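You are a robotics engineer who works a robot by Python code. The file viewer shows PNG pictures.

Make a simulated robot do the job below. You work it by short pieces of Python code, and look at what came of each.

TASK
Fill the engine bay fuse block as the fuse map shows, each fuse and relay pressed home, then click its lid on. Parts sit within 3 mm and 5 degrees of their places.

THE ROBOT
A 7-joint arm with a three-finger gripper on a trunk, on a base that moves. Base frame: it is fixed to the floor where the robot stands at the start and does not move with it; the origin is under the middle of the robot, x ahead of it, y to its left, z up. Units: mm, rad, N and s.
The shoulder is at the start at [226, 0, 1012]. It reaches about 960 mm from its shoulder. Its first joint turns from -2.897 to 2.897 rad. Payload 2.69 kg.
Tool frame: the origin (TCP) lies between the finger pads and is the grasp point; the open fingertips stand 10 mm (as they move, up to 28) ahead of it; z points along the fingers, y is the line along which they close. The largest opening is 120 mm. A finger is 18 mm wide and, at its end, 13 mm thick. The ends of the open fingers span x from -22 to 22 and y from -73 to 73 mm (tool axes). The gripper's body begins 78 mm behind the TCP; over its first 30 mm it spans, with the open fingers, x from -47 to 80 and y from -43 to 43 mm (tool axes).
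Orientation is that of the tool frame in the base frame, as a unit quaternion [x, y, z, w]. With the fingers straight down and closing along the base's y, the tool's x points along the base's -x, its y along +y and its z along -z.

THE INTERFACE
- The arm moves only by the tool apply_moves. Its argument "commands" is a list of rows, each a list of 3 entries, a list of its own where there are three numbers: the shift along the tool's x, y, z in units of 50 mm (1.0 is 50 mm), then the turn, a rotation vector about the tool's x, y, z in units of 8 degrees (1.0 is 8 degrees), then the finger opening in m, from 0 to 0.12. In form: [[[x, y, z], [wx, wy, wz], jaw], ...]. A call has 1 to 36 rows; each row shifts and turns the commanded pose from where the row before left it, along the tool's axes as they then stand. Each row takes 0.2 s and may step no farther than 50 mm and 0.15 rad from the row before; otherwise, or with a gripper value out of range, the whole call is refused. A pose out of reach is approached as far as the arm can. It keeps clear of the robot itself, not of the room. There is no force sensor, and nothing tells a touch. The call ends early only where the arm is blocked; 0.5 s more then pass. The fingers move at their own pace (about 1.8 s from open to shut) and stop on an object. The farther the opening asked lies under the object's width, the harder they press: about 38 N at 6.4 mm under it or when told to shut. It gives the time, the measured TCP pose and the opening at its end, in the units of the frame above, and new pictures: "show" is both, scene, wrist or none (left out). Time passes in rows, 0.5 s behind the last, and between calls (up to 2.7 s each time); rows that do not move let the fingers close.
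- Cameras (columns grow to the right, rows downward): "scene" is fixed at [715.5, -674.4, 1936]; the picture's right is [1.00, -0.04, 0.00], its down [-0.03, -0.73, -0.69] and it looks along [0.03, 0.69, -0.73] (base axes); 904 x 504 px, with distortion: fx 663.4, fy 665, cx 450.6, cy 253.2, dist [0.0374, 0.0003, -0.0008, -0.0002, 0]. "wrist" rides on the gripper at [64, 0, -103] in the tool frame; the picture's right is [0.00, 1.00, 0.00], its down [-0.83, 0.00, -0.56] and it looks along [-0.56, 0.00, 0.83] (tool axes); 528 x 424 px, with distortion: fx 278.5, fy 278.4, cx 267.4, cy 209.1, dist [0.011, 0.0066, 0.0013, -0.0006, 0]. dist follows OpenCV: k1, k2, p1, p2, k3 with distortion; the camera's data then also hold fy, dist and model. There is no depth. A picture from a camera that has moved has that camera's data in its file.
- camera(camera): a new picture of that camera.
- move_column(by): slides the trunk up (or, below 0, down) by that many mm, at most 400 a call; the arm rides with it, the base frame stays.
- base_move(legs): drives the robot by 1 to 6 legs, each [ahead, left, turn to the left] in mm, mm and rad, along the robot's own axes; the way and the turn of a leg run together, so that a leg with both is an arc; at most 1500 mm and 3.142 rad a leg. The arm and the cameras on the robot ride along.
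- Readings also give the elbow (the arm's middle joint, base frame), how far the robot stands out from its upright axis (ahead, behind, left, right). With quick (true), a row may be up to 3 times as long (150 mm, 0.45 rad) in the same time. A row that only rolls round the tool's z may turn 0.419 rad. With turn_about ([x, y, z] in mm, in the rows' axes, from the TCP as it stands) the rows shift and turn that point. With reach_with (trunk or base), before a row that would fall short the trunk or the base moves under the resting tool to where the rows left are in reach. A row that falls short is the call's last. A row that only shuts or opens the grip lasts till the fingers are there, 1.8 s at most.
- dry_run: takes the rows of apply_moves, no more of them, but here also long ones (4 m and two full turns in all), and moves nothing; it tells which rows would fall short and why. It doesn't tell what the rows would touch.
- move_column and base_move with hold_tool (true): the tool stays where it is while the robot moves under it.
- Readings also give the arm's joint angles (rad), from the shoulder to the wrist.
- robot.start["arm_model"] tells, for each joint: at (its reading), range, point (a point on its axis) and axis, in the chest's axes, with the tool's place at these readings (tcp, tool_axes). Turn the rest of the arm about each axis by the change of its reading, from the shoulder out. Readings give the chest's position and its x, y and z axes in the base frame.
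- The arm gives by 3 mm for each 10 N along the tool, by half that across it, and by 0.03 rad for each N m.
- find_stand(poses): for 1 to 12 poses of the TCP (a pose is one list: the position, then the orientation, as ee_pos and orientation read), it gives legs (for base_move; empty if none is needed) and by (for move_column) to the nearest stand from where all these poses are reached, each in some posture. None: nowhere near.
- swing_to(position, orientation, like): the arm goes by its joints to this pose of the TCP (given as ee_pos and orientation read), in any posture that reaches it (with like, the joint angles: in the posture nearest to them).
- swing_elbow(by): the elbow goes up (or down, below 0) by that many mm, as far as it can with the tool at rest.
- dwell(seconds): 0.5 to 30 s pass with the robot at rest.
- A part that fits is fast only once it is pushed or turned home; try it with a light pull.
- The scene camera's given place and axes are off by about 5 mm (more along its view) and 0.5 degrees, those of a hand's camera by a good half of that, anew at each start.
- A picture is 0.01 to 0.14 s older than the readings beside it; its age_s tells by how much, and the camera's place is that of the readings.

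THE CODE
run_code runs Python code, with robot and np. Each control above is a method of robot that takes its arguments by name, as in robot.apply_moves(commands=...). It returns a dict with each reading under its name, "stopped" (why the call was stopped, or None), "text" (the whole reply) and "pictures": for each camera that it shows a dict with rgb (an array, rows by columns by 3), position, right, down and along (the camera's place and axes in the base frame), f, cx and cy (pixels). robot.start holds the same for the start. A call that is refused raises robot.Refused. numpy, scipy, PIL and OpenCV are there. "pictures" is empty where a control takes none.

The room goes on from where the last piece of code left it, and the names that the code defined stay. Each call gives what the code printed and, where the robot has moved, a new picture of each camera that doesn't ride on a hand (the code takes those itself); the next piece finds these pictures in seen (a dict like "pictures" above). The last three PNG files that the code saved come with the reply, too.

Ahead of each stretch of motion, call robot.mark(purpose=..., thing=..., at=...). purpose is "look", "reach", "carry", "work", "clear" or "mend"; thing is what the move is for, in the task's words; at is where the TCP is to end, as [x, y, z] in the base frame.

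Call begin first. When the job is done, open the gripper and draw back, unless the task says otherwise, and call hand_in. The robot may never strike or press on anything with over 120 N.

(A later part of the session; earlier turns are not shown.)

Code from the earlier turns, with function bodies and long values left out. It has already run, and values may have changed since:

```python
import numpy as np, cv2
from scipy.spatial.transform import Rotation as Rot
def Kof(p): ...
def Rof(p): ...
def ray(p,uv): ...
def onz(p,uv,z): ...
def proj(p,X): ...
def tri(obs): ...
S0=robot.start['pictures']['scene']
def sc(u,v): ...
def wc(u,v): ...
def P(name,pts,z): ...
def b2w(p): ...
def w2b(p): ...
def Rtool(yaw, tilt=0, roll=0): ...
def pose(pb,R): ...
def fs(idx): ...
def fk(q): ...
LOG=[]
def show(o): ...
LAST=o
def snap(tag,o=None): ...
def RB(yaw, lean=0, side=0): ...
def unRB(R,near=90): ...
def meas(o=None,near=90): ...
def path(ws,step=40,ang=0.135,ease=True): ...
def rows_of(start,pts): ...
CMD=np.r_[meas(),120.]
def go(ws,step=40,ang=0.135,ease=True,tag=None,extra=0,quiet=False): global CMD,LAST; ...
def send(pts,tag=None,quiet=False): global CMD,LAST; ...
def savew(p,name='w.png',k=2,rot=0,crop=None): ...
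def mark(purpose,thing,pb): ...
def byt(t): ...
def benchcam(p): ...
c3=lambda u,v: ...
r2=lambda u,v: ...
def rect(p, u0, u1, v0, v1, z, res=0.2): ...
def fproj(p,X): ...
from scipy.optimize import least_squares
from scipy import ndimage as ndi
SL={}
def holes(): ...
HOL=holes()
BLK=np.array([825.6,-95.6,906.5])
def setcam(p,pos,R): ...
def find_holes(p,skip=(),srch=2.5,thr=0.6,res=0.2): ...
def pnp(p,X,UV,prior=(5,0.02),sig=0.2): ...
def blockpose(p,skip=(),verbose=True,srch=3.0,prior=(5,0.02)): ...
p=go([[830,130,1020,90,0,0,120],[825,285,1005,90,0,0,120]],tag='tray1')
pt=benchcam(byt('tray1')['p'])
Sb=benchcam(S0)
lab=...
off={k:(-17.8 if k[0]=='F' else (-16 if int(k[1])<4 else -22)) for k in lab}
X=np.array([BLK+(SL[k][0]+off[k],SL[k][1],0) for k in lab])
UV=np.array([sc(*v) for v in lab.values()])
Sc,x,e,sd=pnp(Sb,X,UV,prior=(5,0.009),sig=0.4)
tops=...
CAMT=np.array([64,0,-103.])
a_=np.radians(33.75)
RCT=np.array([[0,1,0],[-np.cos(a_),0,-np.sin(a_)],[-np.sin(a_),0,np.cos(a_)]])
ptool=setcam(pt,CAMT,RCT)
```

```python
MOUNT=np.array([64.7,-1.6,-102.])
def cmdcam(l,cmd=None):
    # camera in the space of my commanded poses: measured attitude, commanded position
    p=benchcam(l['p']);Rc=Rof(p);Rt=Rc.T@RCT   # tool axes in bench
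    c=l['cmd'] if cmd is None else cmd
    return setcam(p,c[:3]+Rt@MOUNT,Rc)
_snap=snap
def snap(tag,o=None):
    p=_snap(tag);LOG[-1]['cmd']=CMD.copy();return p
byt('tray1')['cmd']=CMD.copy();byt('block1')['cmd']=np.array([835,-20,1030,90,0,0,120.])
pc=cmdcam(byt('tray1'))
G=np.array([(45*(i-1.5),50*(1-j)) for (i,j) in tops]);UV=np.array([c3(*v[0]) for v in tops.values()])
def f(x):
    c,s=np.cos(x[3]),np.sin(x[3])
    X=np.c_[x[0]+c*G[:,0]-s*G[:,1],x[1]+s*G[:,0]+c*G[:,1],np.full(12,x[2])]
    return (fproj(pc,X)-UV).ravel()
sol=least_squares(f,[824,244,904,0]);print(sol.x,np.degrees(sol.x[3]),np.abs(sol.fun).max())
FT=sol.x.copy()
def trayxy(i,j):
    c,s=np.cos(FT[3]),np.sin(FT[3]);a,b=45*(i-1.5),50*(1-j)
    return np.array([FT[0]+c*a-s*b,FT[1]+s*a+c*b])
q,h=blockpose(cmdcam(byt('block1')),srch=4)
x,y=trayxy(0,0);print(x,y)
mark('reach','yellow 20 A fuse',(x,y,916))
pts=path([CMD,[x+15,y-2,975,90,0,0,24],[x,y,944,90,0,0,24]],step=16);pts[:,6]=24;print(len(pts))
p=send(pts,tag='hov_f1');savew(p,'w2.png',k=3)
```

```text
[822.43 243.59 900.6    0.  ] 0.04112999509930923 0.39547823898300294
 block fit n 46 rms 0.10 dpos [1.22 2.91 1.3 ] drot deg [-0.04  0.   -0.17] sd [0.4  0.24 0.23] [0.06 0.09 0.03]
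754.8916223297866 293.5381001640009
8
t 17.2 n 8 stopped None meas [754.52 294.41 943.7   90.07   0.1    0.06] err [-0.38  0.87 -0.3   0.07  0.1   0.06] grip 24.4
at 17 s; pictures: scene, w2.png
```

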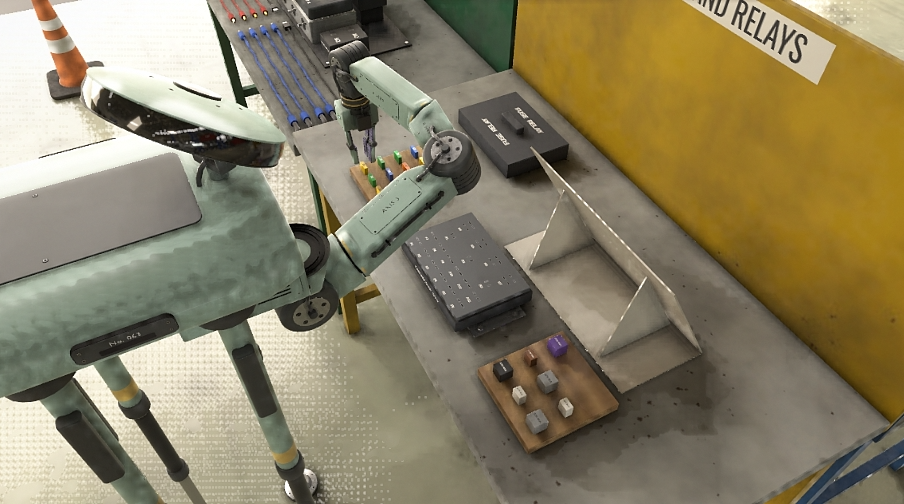

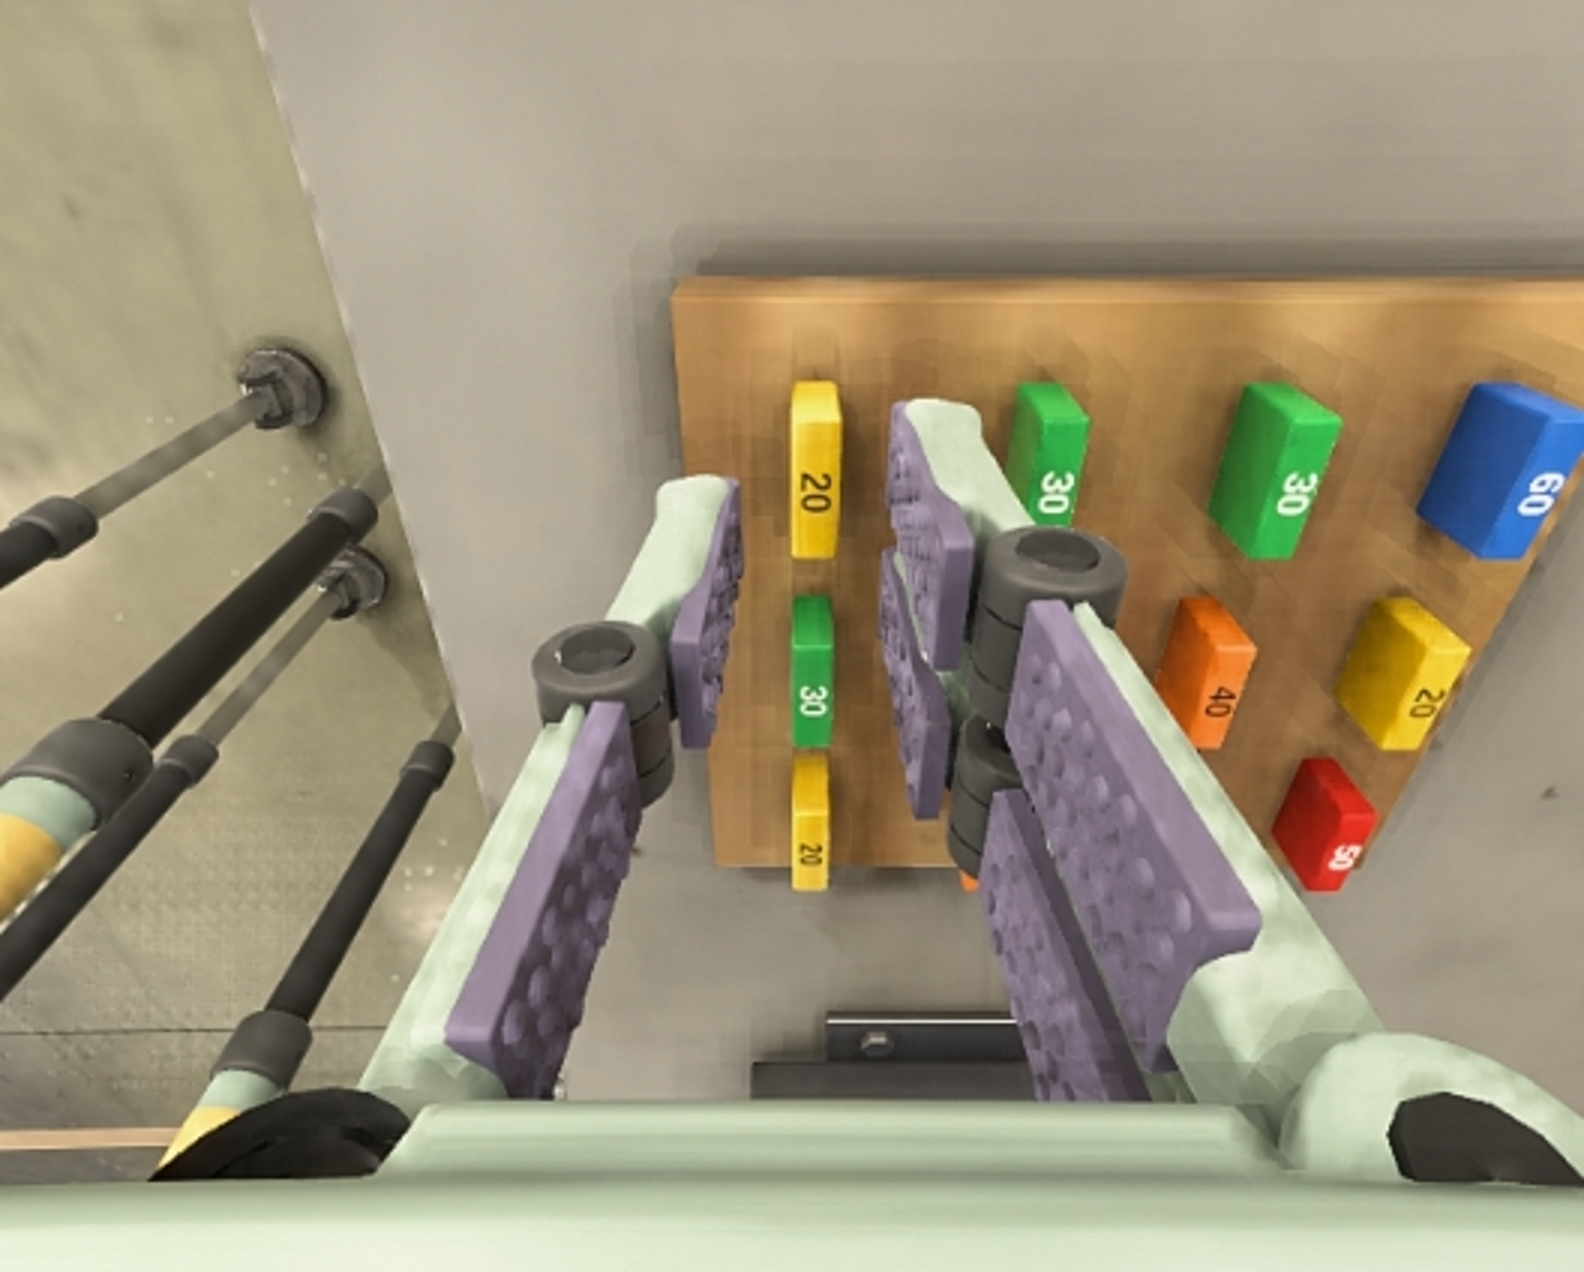

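```python
def toolcam(p): return setcam(p,MOUNT,RCT)
def onplane(p,uv,axis,val):
    d=ray(p,uv);o=np.array(p['position'],float);return o+d*((val-o[axis])/d[:,axis])[:,None]
l=byt('hov_f1');pc=cmdcam(l);tc=toolcam(l['p'])
print('thumb',onplane(tc,[c3(738,480)],0,9),'finger',onplane(tc,[c3(895,404)],0,22),onplane(tc,[c3(884,553)],0,-4))
print('open: thumb',onplane(tc,[c3(403,528)],0,9),onplane(tc,[c3(433,630)],0,-9),'finger',onplane(tc,[c3(1250,448)],0,22),onplane(tc,[c3(1217,560)],0,4),onplane(tc,[c3(1200,605)],0,-4),onplane(tc,[c3(1173,695)],0,-22))
obs={(0,0):(816,492),(1,0):(1057,492),(2,0):(1298,493),(3,0):(1541,494),(0,1):(813,702),(2,1):(1218,702),(3,1):(1424,704),(0,2):(810,854),(3,2):(1344,856)}
G=np.array([(45*(i-1.5),50*(1-j)) for (i,j) in obs]);UV=np.array([c3(*v) for v in obs.values()])
def f(x):
    c,s=np.cos(x[3]),np.sin(x[3])
    X=np.c_[x[0]+c*G[:,0]-s*G[:,1],x[1]+s*G[:,0]+c*G[:,1],np.full(len(G),x[2])]
    return (fproj(pc,X)-UV).ravel()
sol=least_squares(f,[824,244,904,0]);print(sol.x,np.degrees(sol.x[3]),np.abs(sol.fun).max())
for k,v in obs.items(): print(k,tri([(pc,c3(*v)),(cmdcam(byt('tray1')),c3(*tops[k][0]))]))
zt=sol.x[2]
T=onz(pc,[c3(1290,424),c3(1341,422),c3(1295,559),c3(1250,559)],zt);print(T)
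print('bottom',onplane(pc,[c3(1243,385),c3(1285,383)],1,T[0,1]))
savew(l['p'],'w1.png',k=8,crop=(200,110,380,280))
```

```text
thumb [[  9.   -12.25  25.01]] finger [[22.   12.53 24.05]] [[-4.   12.23 24.02]]
open: thumb [[  9.   -59.93   7.76]] [[ -9.   -60.04   7.88]] finger [[22.   58.92  5.95]] [[ 4.   59.94  7.2 ]] [[-4.   59.59  7.35]] [[-22.    60.02   7.82]]
[823.43 242.63 901.38  -0.  ] -0.012737502984317337 0.8008932030314213
(0, 0) (array([755.88, 294.41, 905.  ]), [array([ 0.2, -0.5]), array([-0.2,  0.4])])
(1, 0) (array([800.22, 294.27, 904.22]), [array([ 0.2, -0.5]), array([-0.1,  0.4])])
(2, 0) (array([844.29, 294.35, 904.46]), [array([ 0.2, -0.4]), array([-0.1,  0.4])])
(3, 0) (array([888.85, 294.04, 903.79]), [array([ 0.4, -0.5]), array([-0.2,  0.4])])
(0, 1) (array([756.06, 245.45, 904.99]), [array([ 0.3, -0.5]), array([-0.3,  0.4])])
(2, 1) (array([844.49, 244.37, 902.93]), [array([ 0.3, -0.6]), array([-0.2,  0.5])])
(3, 1) (array([889.07, 244.27, 903.01]), [array([ 0.4, -0.6]), array([-0.3,  0.5])])
(0, 2) (array([755.96, 195.97, 903.63]), [array([ 0.2, -0.3]), array([-0.2,  0.3])])
(3, 2) (array([889.32, 195.32, 903.01]), [array([ 0.1, -0.1]), array([-0.1,  0.1])])
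[[840.33 306.05 901.38]
 [849.23 306.44 901.38]
 [850.38 278.63 901.38]
 [841.57 278.59 901.38]]
bottom [[841.84 306.05 878.98]
 [850.9  306.05 877.61]]
at 17 s; pictures: w1.png
```

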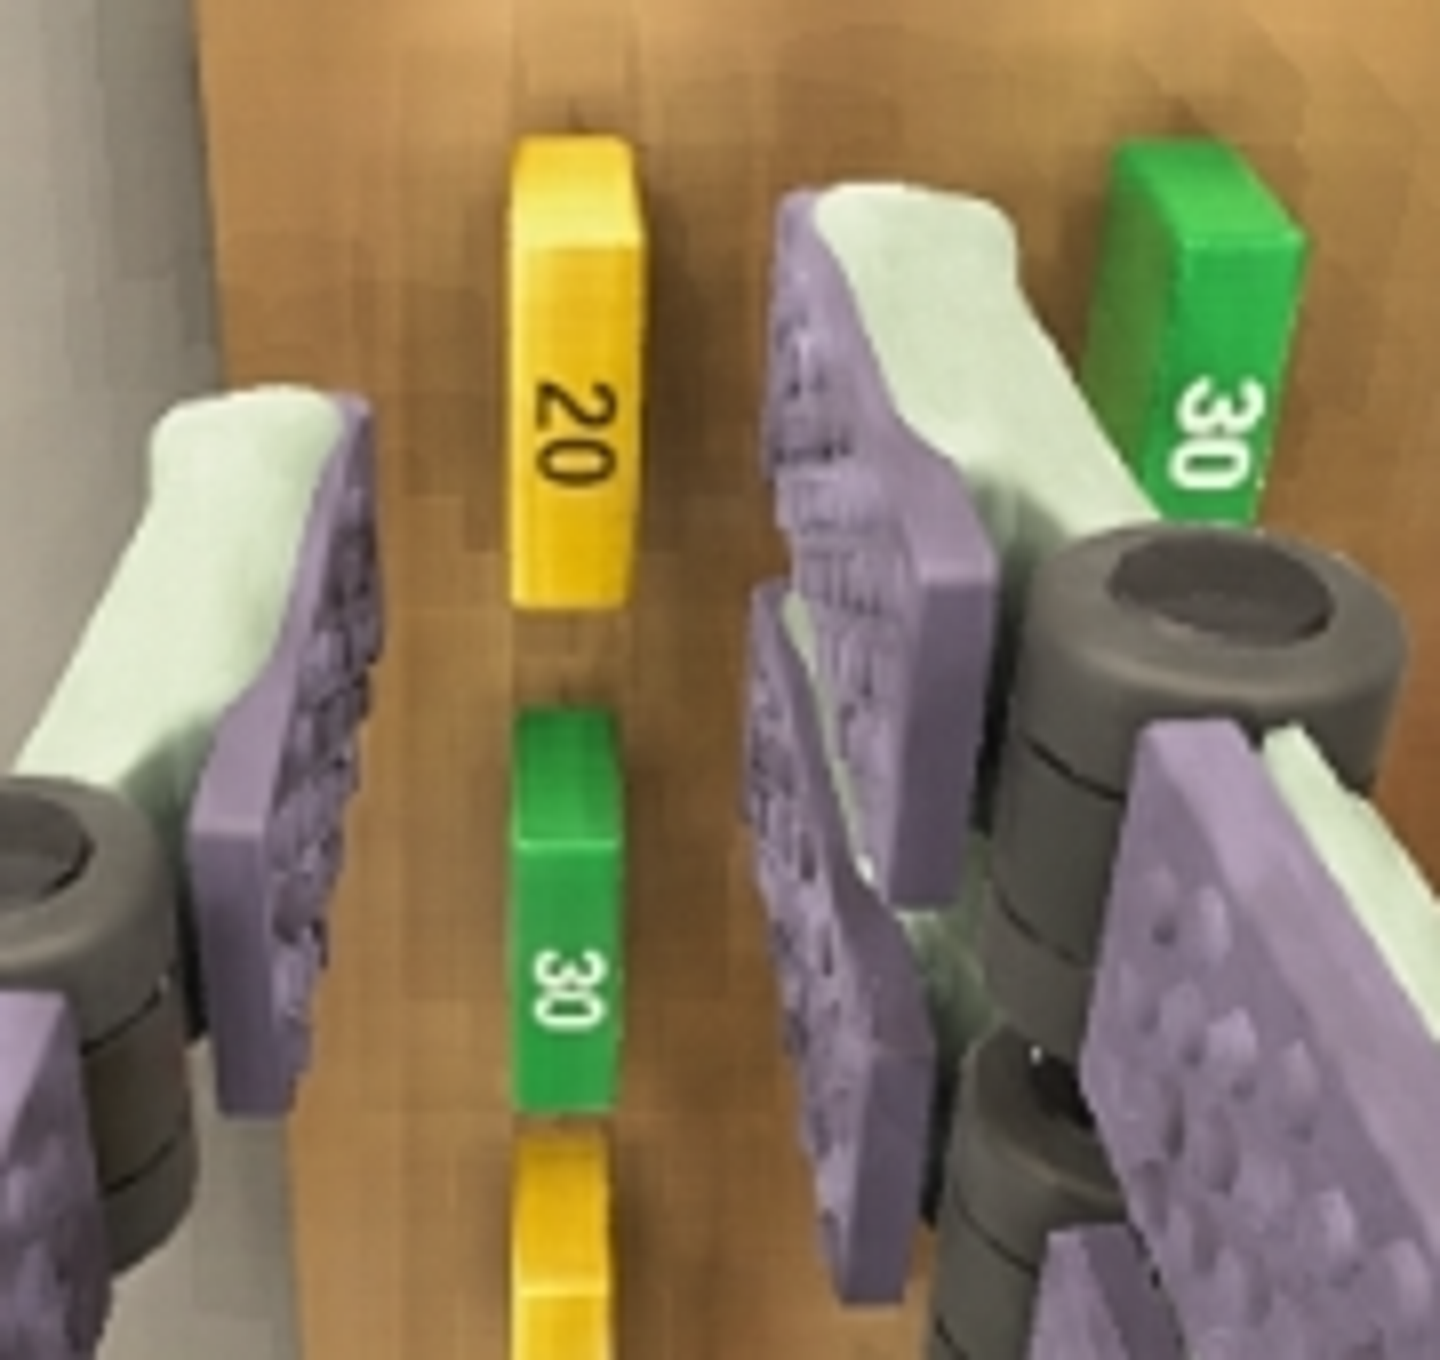

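```python
FT=np.array([823.2,242.9,901.5,0.0])
x,y=trayxy(0,0);ZG=913.0
pts=[[x,y,930,90,0,0,24],[x,y,917,90,0,0,24],[x,y,ZG,90,0,0,24],[x,y,ZG,90,0,0,0]]
p=send(pts,tag='grip_f1');savew(p,'w2.png',k=3);savew(p,'w1.png',k=8,crop=(200,110,380,280))
```

```text
t 19.1 n 4 stopped None meas [758.12 290.08 912.9   90.07   0.1    0.06] err [ 2.42 -2.82 -0.1   0.07  0.1   0.06] grip 9.1
at 19 s; pictures: scene, w2.png, w1.png
```

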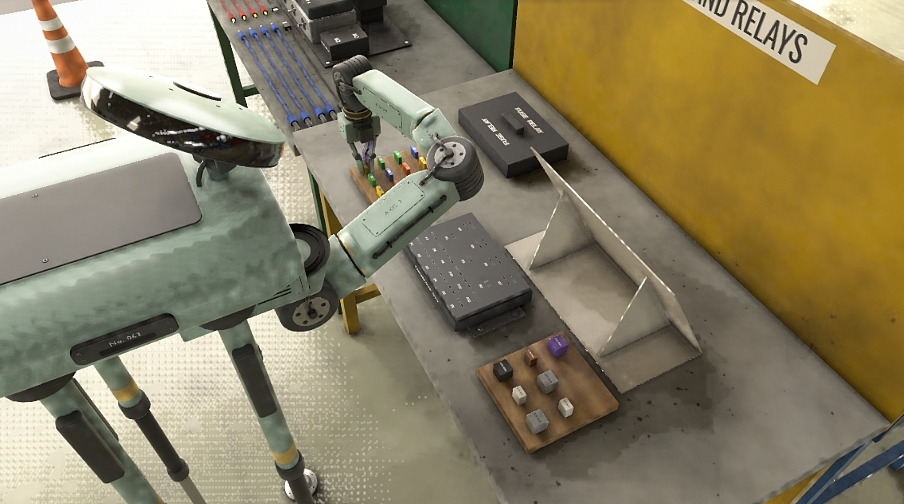

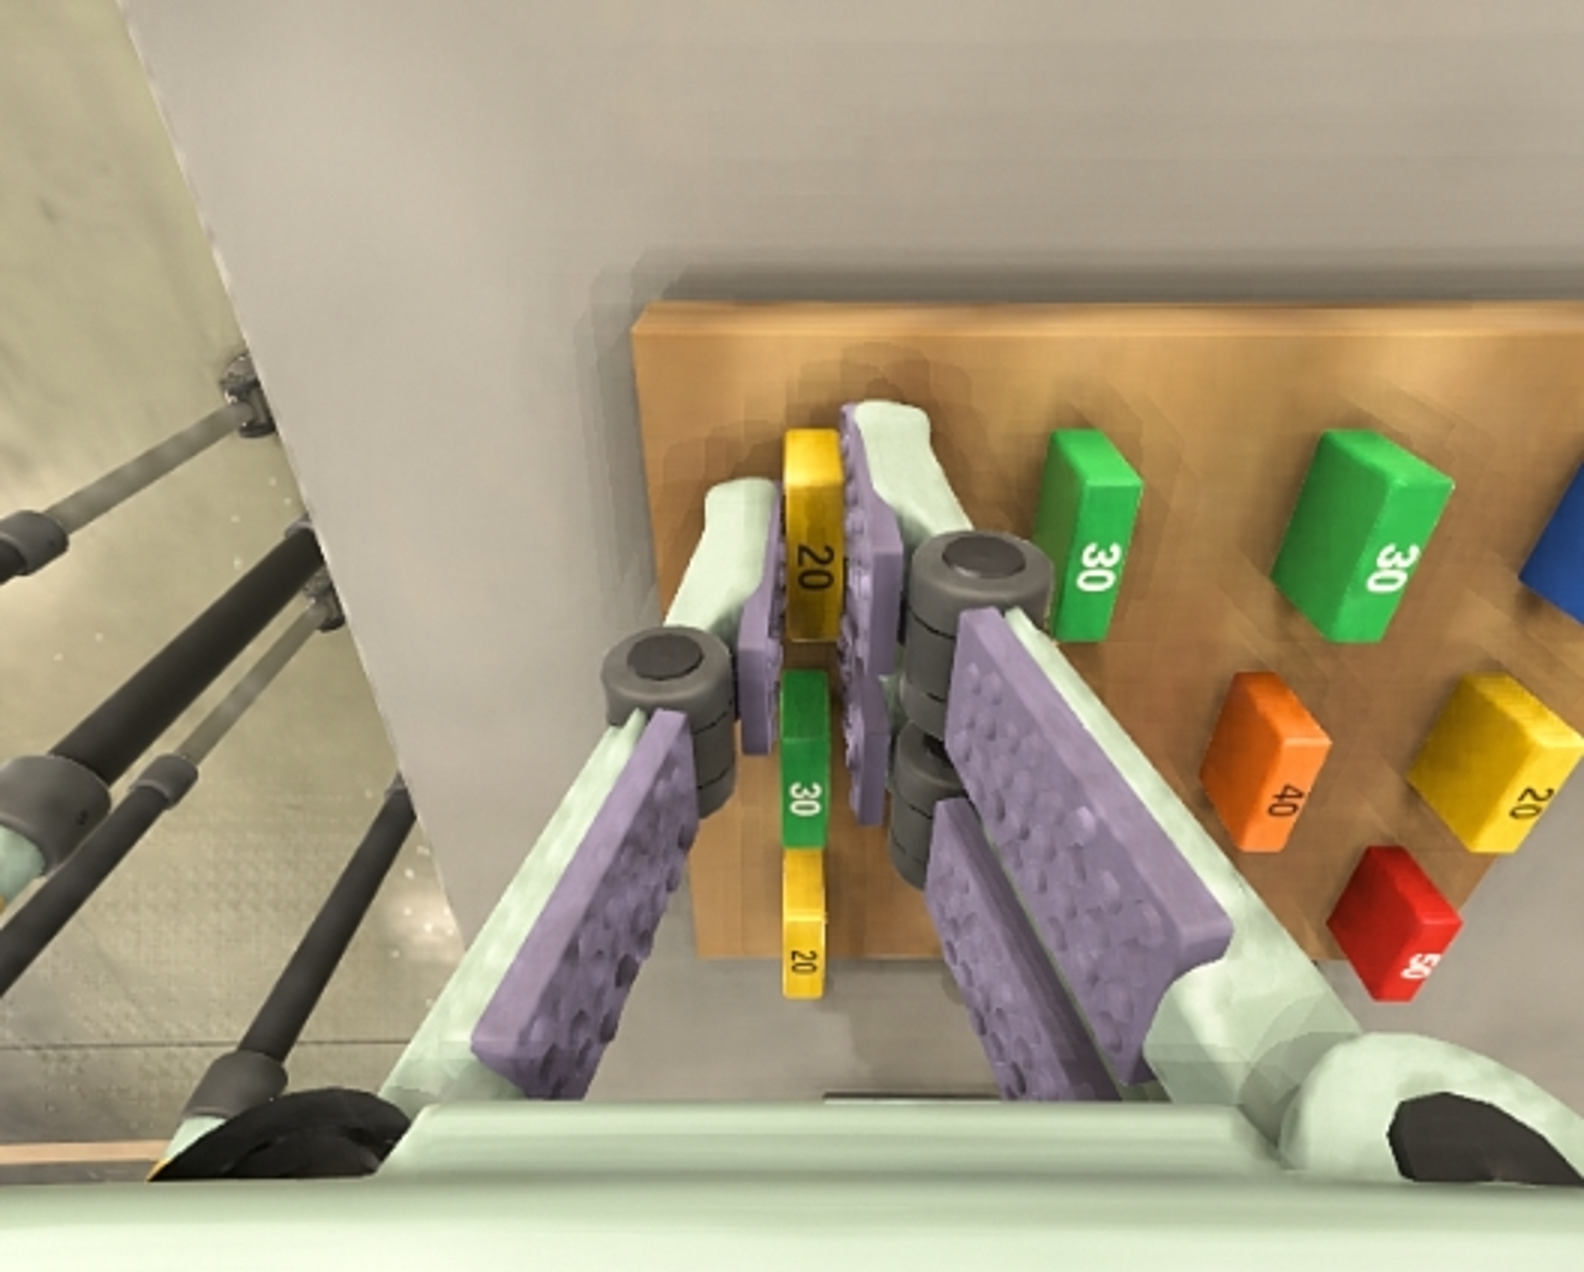

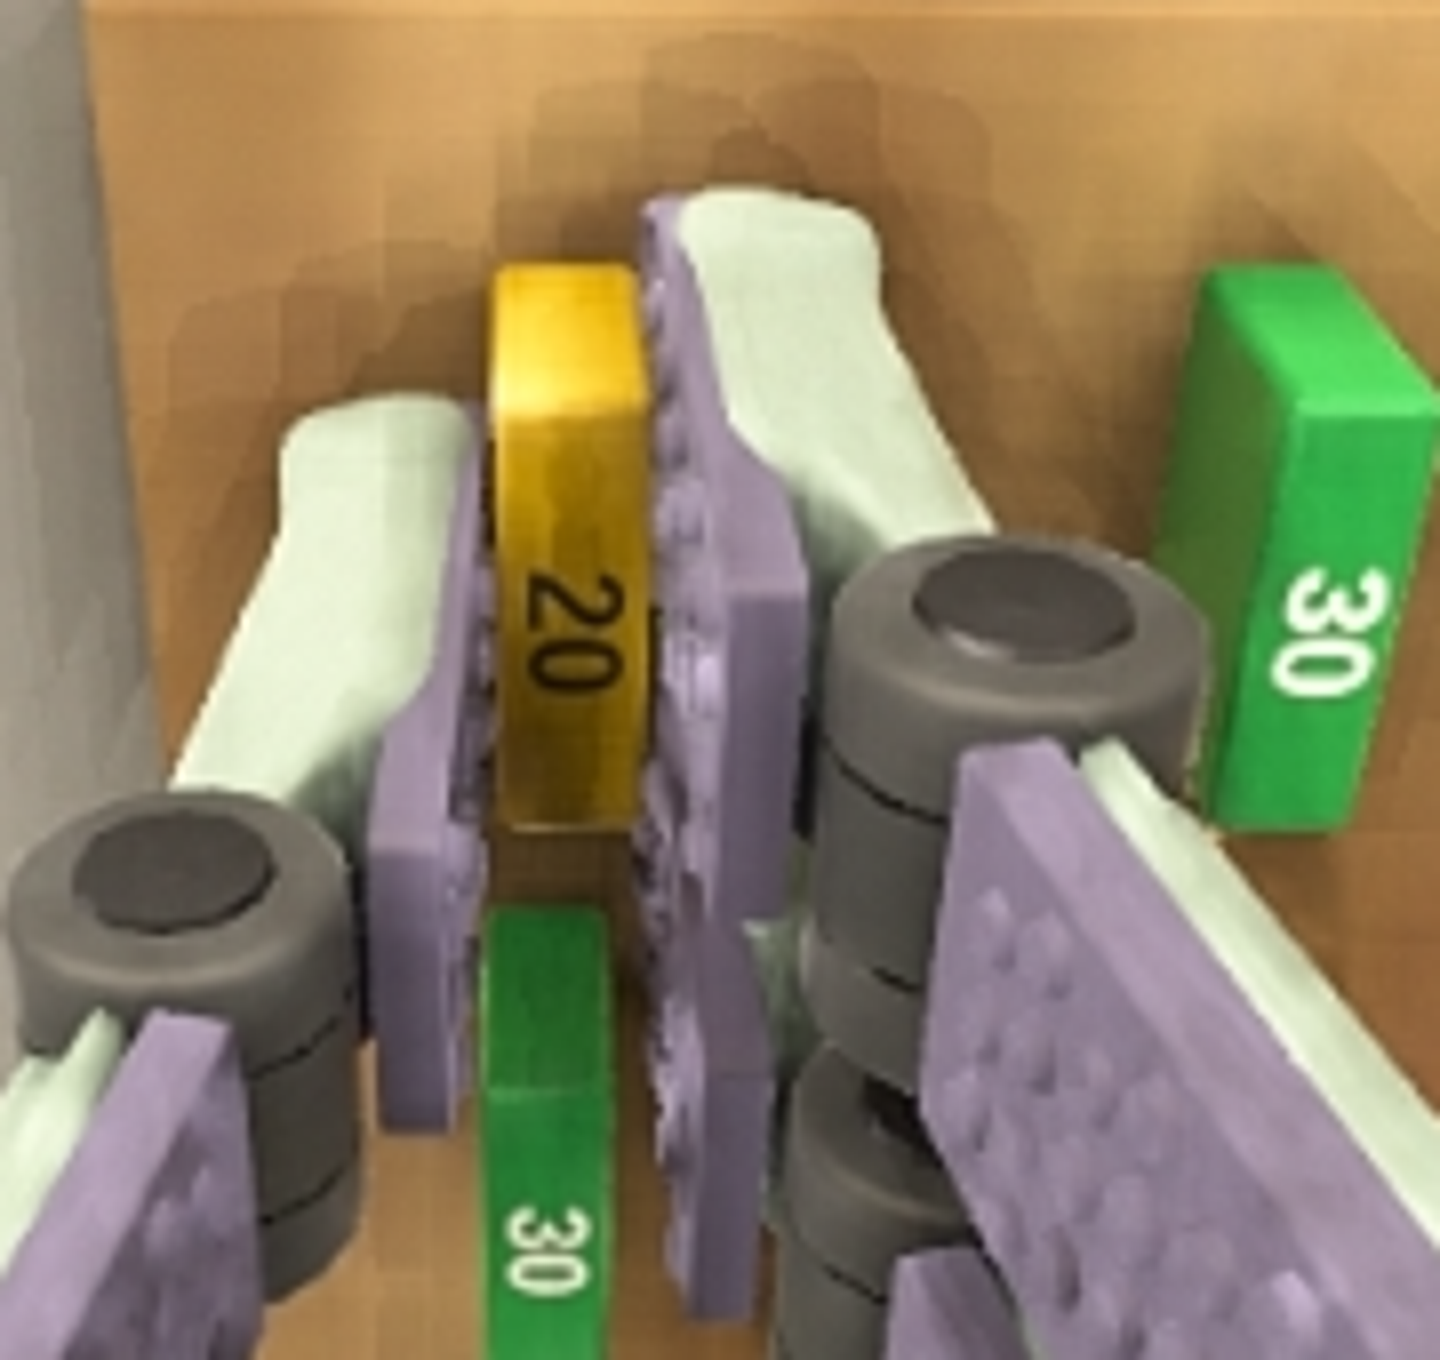

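```python
def gridfit(pc,obs,pitch=(45,50)):
    G=np.array([(pitch[0]*(i-1.5),pitch[1]*(1-j)) for (i,j) in obs]);UV=np.array([c3(*v) for v in obs.values()])
    def f(x):
        c,s=np.cos(x[3]),np.sin(x[3])
        X=np.c_[x[0]+c*G[:,0]-s*G[:,1],x[1]+s*G[:,0]+c*G[:,1],np.full(len(G),x[2])]
        return (fproj(pc,X)-UV).ravel()
    sol=least_squares(f,[824,244,904,0]);print(sol.x[:3],np.degrees(sol.x[3]),np.abs(sol.fun).max());return sol.x
l=byt('grip_f1');pc=cmdcam(l)
o3={(1,0):(1099,567),(2,0):(1394,568),(0,1):(805,800),(2,1):(1286,801),(3,1):(1531,803),(0,2):(803,962),(2,2):(1421,966)}
o3[(3,2)]=o3.pop((2,2))
gridfit(pc,o3);gridfit(benchcam(l['p']),o3)
print('given cam - cmd cam')
for t in('block1','tray1','hov_f1','grip_f1'):
    l=byt(t);print(t,benchcam(l['p'])['position']-cmdcam(l)['position'],w2b(l['pos'])-l['cmd'][:3])
gridfit(benchcam(byt('hov_f1')['p']),obs);gridfit(benchcam(byt('tray1')['p']),{k:v[0] for k,v in tops.items()})
c8=lambda u,v,x0=200,y0=110:(x0+(u+.5)/8-.5,y0+(v+.5)/8-.5)
for z in(8,10,11.5,13):
    print(z,onz(tc,[c8(575,415),c8(568,830),c8(575,635)],z)[:,:2].ravel())
```

```text
[822.25 244.23 902.82] 0.056489382133050936 0.30715273727531667
[824.47 243.22 903.28] 0.05648938351096081 0.3071527351314103
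given cam - cmd cam
block1 [0.92 2.8  1.22] [-0.43  1.02  0.3 ]
tray1 [ 2.71 -0.23  3.22] [ 2.07 -0.15  0.7 ]
hov_f1 [2.28 0.64 1.11] [-0.38  0.87 -0.3 ]
grip_f1 [ 2.23 -1.    0.46] [ 2.42 -2.82 -0.1 ]
[825.71 243.27 902.49] -0.012737497584772196 0.8008931924658214
[825.14 243.35 903.82] 0.041129998441648684 0.39547823710091734
8 [ 15.65   0.12 -11.23  -0.08   2.19   0.23]
10 [ 14.76   0.15 -12.61  -0.05   1.06   0.26]
11.5 [ 14.09   0.18 -13.65  -0.03   0.21   0.29]
13 [ 13.42   0.2  -14.68  -0.01  -0.65   0.31]
at 19 s; pictures: none, as the robot has not moved
```

```python
OFF=np.array([2.2,0.7,1.5])   # block frame minus commanded
def slot(k): return BLK+(SL[k][0],SL[k][1],0)
sx,sy=(slot('F6')-OFF)[:2]-(0.15,1.0)
mark('carry','yellow 20 A fuse',(sx,sy,938))
pts=np.r_[[[x,y,921,90,0,0,0],[x,y,936,90,0,0,0]],path([[x,y,936,90,0,0,0],[x,y-6,956,90,0,0,0],[x+1,y-60,975,90,0,0,0],[sx,sy+60,975,90,0,0,0],[sx,sy,961,90,0,0,0]],step=42)]
print(pts[:,:3].round(0).tolist())
p=send(pts,tag='hov_F6');show(LAST);savew(p,'w2.png',k=3);savew(p,'w1.png',k=8,crop=(200,90,380,260))
q,h=blockpose(cmdcam(byt('hov_F6')),srch=4)
```

```text
[[756.0, 293.0, 921.0], [756.0, 293.0, 936.0], [756.0, 286.0, 957.0], [756.0, 251.0, 973.0], [757.0, 211.0, 975.0], [758.0, 171.0, 975.0], [759.0, 132.0, 975.0], [759.0, 92.0, 975.0], [760.0, 52.0, 975.0], [761.0, 13.0, 975.0], [761.0, -27.0, 975.0], [762.0, -67.0, 975.0], [762.0, -107.0, 975.0], [762.0, -146.0, 974.0], [762.0, -177.0, 966.0], [762.0, -192.0, 961.0]]
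t 22.9 n 16 stopped None meas [ 765.43 -193.52  961.1    90.07    0.1     0.06] err [ 3.18 -1.22  0.1   0.07  0.1   0.06] grip 9.1
t 22.9 stopped None | bench tcp [ 765.43 -193.52  961.1 ] grip 9.1
  yaw 90.07 tool z (bench) [   0.17    0.11 -100.  ] q [1.543, 1.834, -1.073, 2.33, -1.035, 1.723, -0.672] elbow [ 522.26 -449.98 1121.5 ] chest [ 379.55 -109.35 1012.  ]
 block fit n 15 rms 0.24 dpos [5.23 1.48 1.03] drot deg [-0.15  0.44 -0.29] sd [0.43 0.58 0.34] [0.19 0.16 0.05]
at 23 s; pictures: scene, w2.png, w1.png
```

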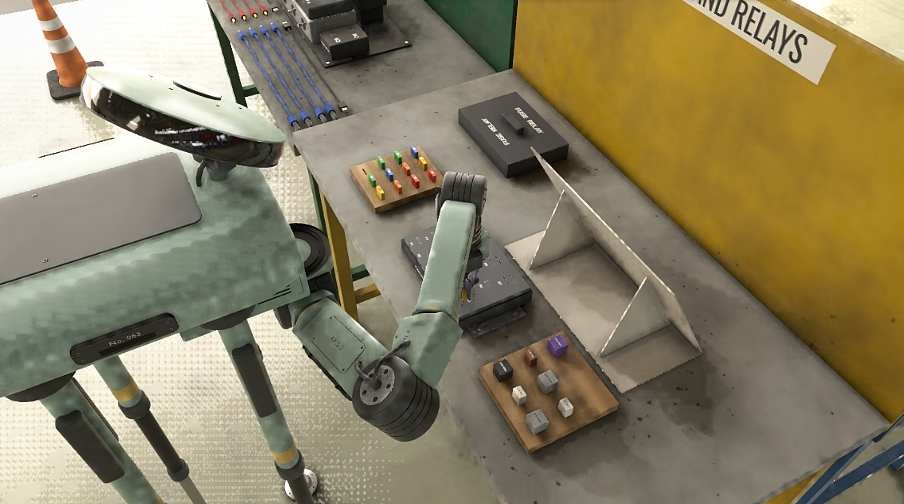

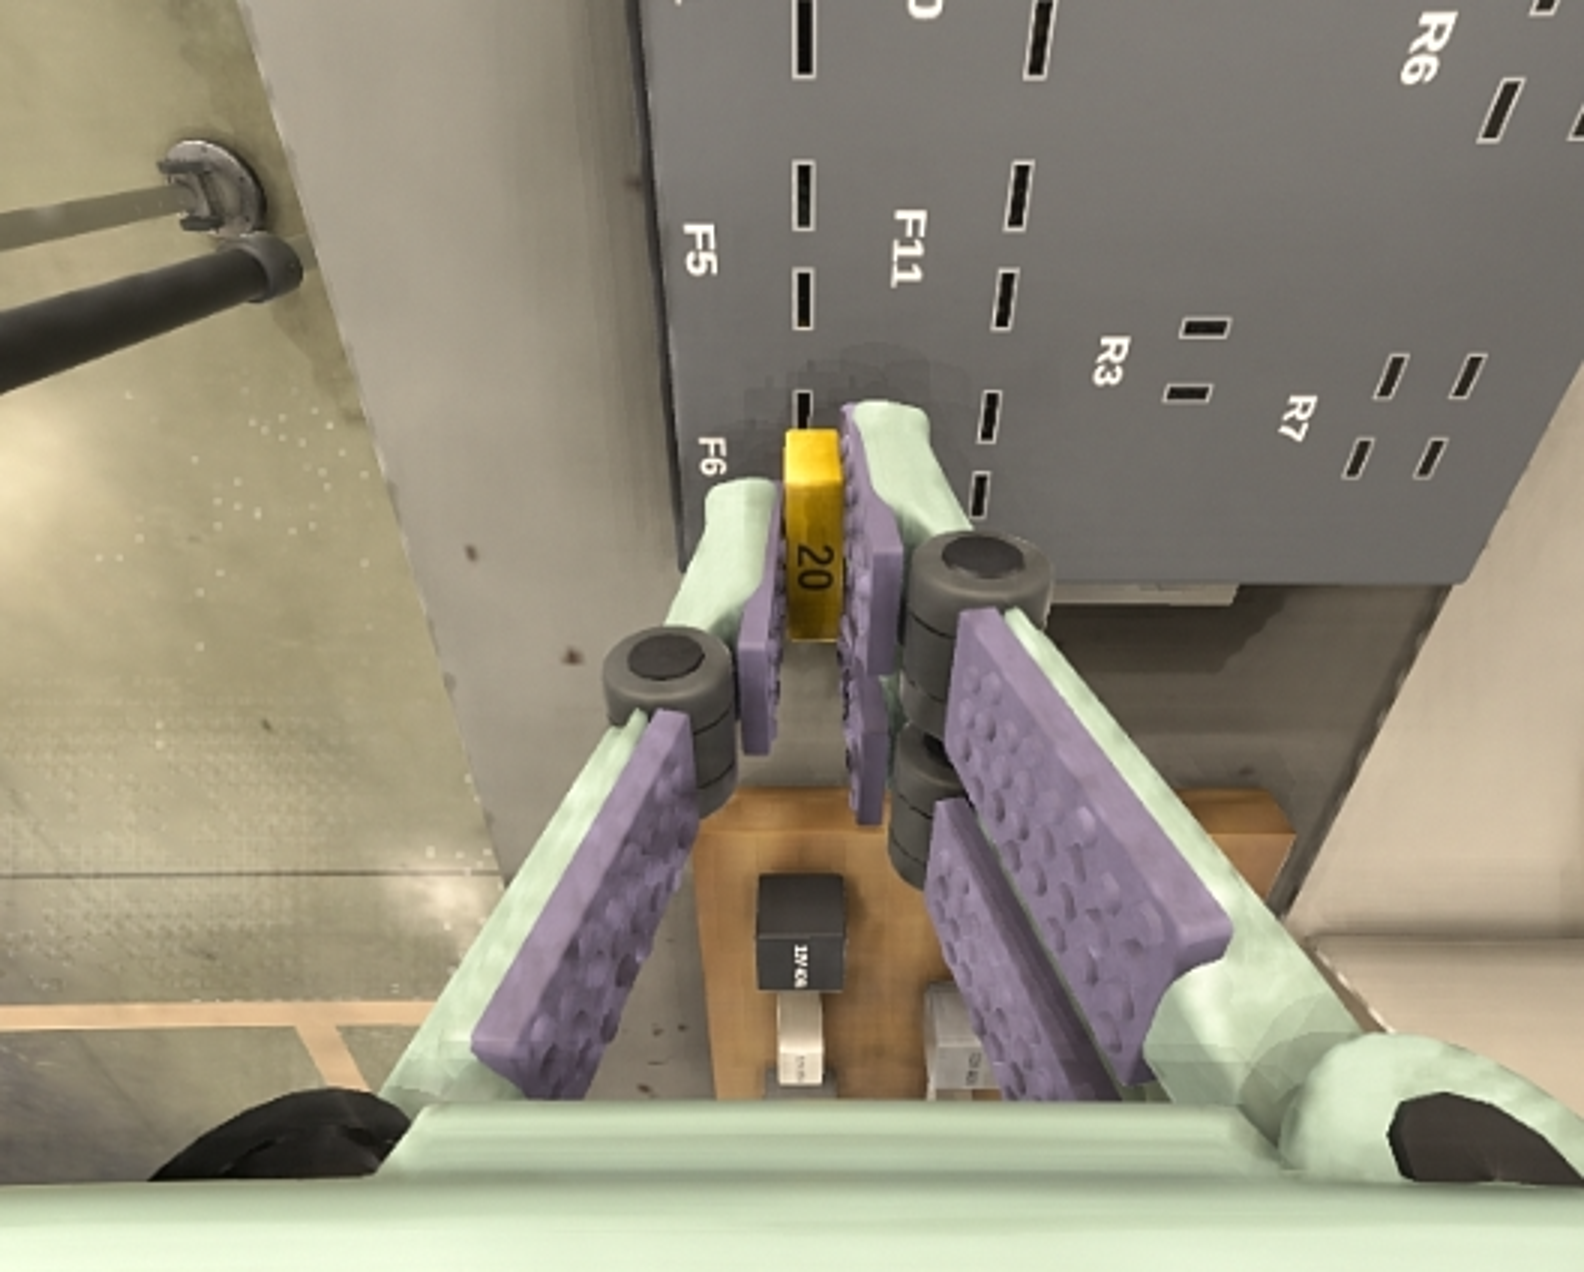

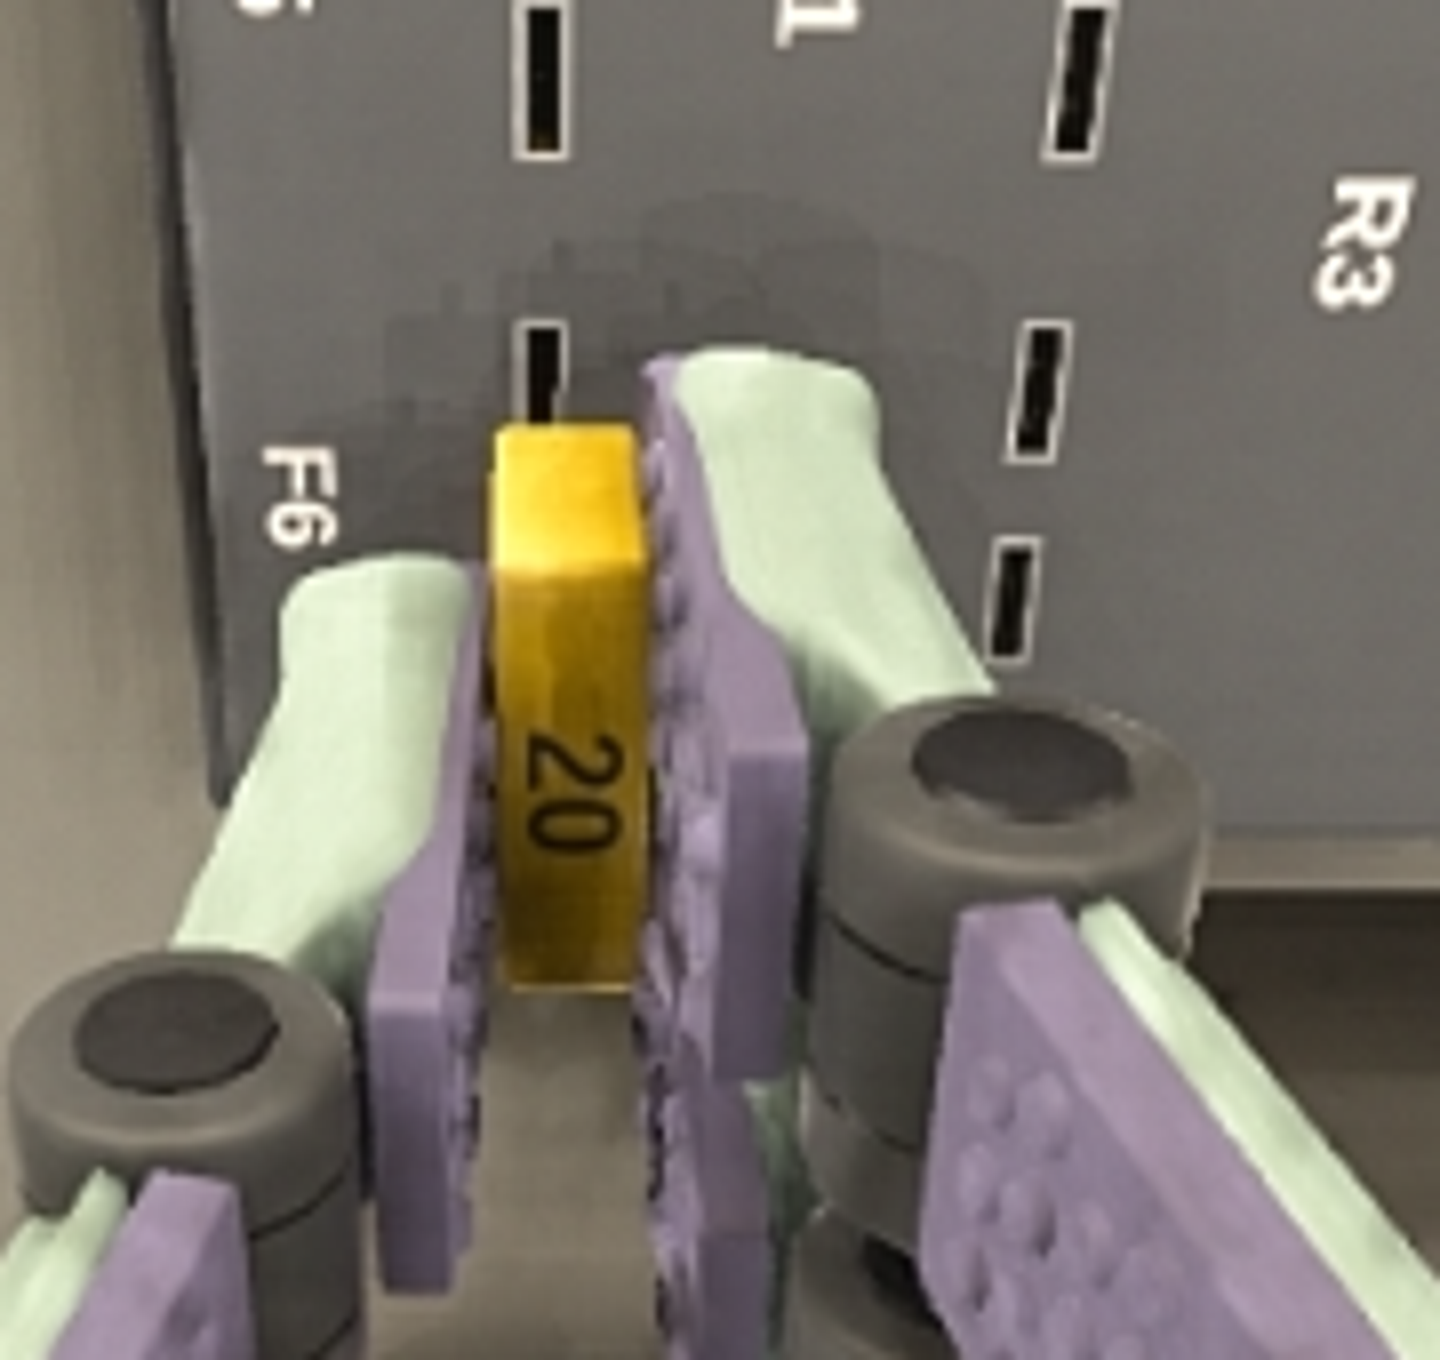

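```python
def blockpose(p,skip=(),verbose=True,srch=3.5,prior=(5,0.003),thr=0.8):
    # the block is turned 0.17 deg to my bench axes
    Rz_=Rot.from_euler('z',-0.17,degrees=True).as_matrix()
    p=setcam(p,BLK+Rz_@(p['position']-BLK),Rof(p)@Rz_.T)
    q=p
    for it,sr in enumerate((srch,1.5,1.0)):
        h=find_holes(q,skip,sr,thr=thr if it else 0.7)
        X=np.array([a[1] for a in h]);UV=np.array([a[2] for a in h])
        q,x,e,sd=pnp(p,X,UV,prior)
    if verbose: print(' block fit n',len(h),'rms %.2f'%np.sqrt((e**2).mean()),'dpos',x[:3],'drot deg',np.degrees(x[3:]),'sd',sd[:3],np.degrees(sd[3:]))
    return q,h
def toolpose(q):
    Rt=Rof(q).T@RCT;return q['position']-Rt@MOUNT,Rt
l=byt('hov_F6')
for pr in(0.02,0.003,0.001):
    q,h=blockpose(cmdcam(l),skip=('F6',),prior=(5,pr))
    t,Rt=toolpose(q);print(t,t-CMD[:3],'tip - slot',t+Rt@(0.95,0.15,44)-slot('F6'),unRB(Rt))
for a in find_holes(q,(),1.2): print(HOL[a[0]][:3],'%.2f %.2f %.2f'%a[3:])
print(benchcam(l['p'])['position']-cmdcam(l)['position'])
savew(l['p'],'w1.png',k=24,crop=(250,122,292,170))
```

```text
Traceback (most recent call last):
  File "code20", line 17, in <module>
    q,h=blockpose(cmdcam(l),skip=('F6',),prior=(5,pr))
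        ~~~~~~~~~^^^^^^^^^^^^^^^^^^^^^^^^^^^^^^^^^^^^^
  File "code20", line 10, in blockpose
    q,x,e,sd=pnp(p,X,UV,prior)
             ~~~^^^^^^^^^^^^^^
  File "code12", line 49, in pnp
    s=least_squares(f,np.zeros(6),loss='soft_l1',x_scale=[1,1,1,.01,.01,.01])
  File "code12", line 48, in f
    def f(x): return np.r_[((fproj(mk(x),X)-UV)/sig).ravel(),x[:3]/prior[0],x[3:]/prior[1]]
                             ~~~~~~~~~~~~~~^~~
ValueError: operands could not be broadcast together with shapes (0,2) (0,)
at 23 s; pictures: none, as the robot has not moved
```

```python
for pr in(0.02,0.003,0.001):
    q,h=blockpose(benchcam(l['p']),skip=('F6',),prior=(5,pr),srch=4.5)
    t,Rt=toolpose(q);print(t,t-CMD[:3],'tip - slot',t+Rt@(0.95,0.15,44)-slot('F6'),unRB(Rt))
for a in find_holes(q,(),1.2): print(HOL[a[0]][:3],'%.2f %.2f %.2f'%a[3:])
print(benchcam(l['p'])['position']-cmdcam(l)['position'])
savew(l['p'],'w1.png',k=24,crop=(250,122,292,170))
```

```text
block fit n 13 rms 0.09 dpos [1.11 1.91 0.34] drot deg [-0.03  0.17 -0.03] sd [0.42 0.49 0.34] [0.17 0.16 0.04]
[ 766.24 -191.41  961.48] [3.99 0.89 0.48] tip - slot [ 1.83  0.11 10.98] (np.float64(90.20501803044749), np.float64(0.052738227427117444), np.float64(-0.03456237496639687))
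 block fit n 13 rms 0.09 dpos [0.91 1.83 0.21] drot deg [-0.01  0.09 -0.02] sd [0.34 0.35 0.29] [0.12 0.13 0.04]
[ 766.19 -191.46  961.33] [3.94 0.84 0.33] tip - slot [ 1.83  0.08 10.83] (np.float64(90.21545595532353), np.float64(0.12508361469204057), np.float64(-0.014636338001089188))
 block fit n 13 rms 0.10 dpos [0.71 1.77 0.06] drot deg [-0.    0.02 -0.01] sd [0.16 0.16 0.16] [0.05 0.06 0.03]
[ 766.13 -191.5   961.17] [3.88 0.8  0.17] tip - slot [ 1.83  0.05 10.67] (np.float64(90.22823582124875), np.float64(0.20101131139354905), np.float64(-0.003999555047879956))
('F4', -61, -27.2) 0.69 0.05 -0.48
('F10', -25, -27.2) 0.68 -0.04 -0.56
('F5', -61, -48.8) 0.98 0.01 -0.02
('F5', -61, -65.2) 0.98 0.03 -0.07
('F11', -25, -48.8) 0.97 -0.01 0.05
('F11', -25, -65.2) 0.97 -0.02 -0.05
('F12', -25, -86.8) 0.97 -0.02 0.13
('F12', -25, -103.2) 0.86 -0.02 0.05
('R3', 12, -70) 0.97 -0.03 0.01
('R3', 12, -82) 0.98 -0.07 0.02
('R6', 49, -37) 0.98 0.02 -0.05
('R7', 49, -79) 0.97 -0.00 0.06
('R7', 49, -95) 0.97 -0.02 -0.08
('R7', 63, -79) 0.96 0.08 0.08
('R7', 63, -95) 0.97 0.06 -0.07
[ 3.51 -1.14  0.11]
at 23 s; pictures: w1.png
```

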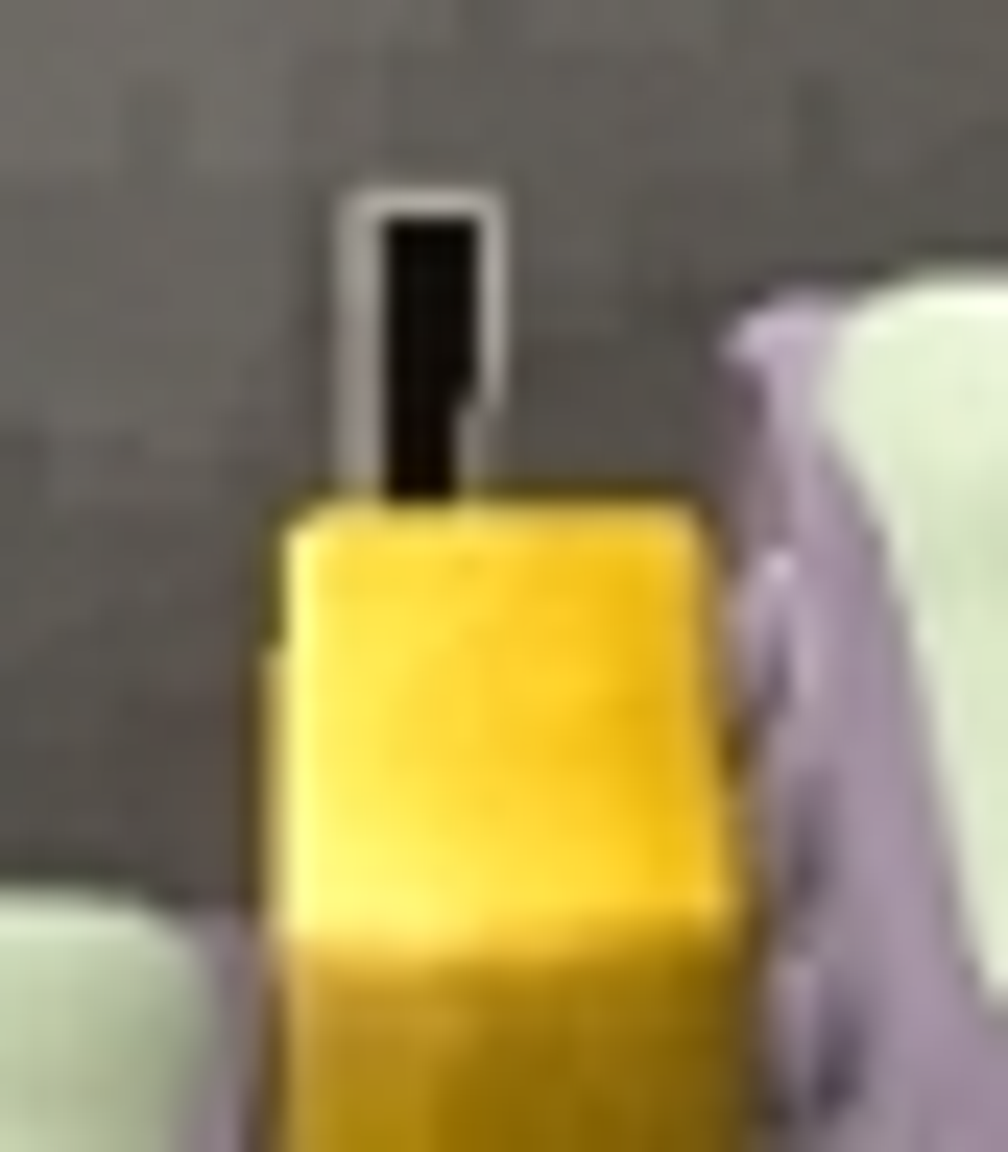

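```python
def where(tag,k,skip=(),tip=(0.95,0.15,44)):
    l=byt(tag);q,h=blockpose(benchcam(l['p']),skip=tuple(skip)+(k,),srch=4.5)
    t,Rt=toolpose(q);e=t+Rt@np.array(tip)-slot(k)
    print(tag,'tcp',t,'tcp-cmd',t-l['cmd'][:3],'tip-slot',e,'att',np.round(unRB(Rt),2));return e,t,q
sx,sy=CMD[0]-1.83,CMD[1]-0.08
p=send([[sx,sy,955,89.9,0,0,0],[sx,sy,951.5,89.9,0,0,0]],tag='mouth_F6')
where('mouth_F6','F6');savew(p,'w1.png',k=8,crop=(200,90,380,260))
```

```text
t 23.6 n 2 stopped None meas [ 762.47 -193.24  952.4    90.07    0.      0.  ] err [ 2.05 -0.86  0.9   0.17  0.    0.  ] grip 9.1
 block fit n 12 rms 0.10 dpos [ 0.28  1.15 -0.26] drot deg [-0.06  0.06  0.02] sd [0.29 0.43 0.32] [0.16 0.12 0.04]
mouth_F6 tcp [ 762.94 -191.11  952.76] tcp-cmd [2.52 1.27 1.26] tip-slot [-1.5   0.43  2.26] att [90.18  0.02 -0.01]
at 24 s; pictures: scene, w1.png
```

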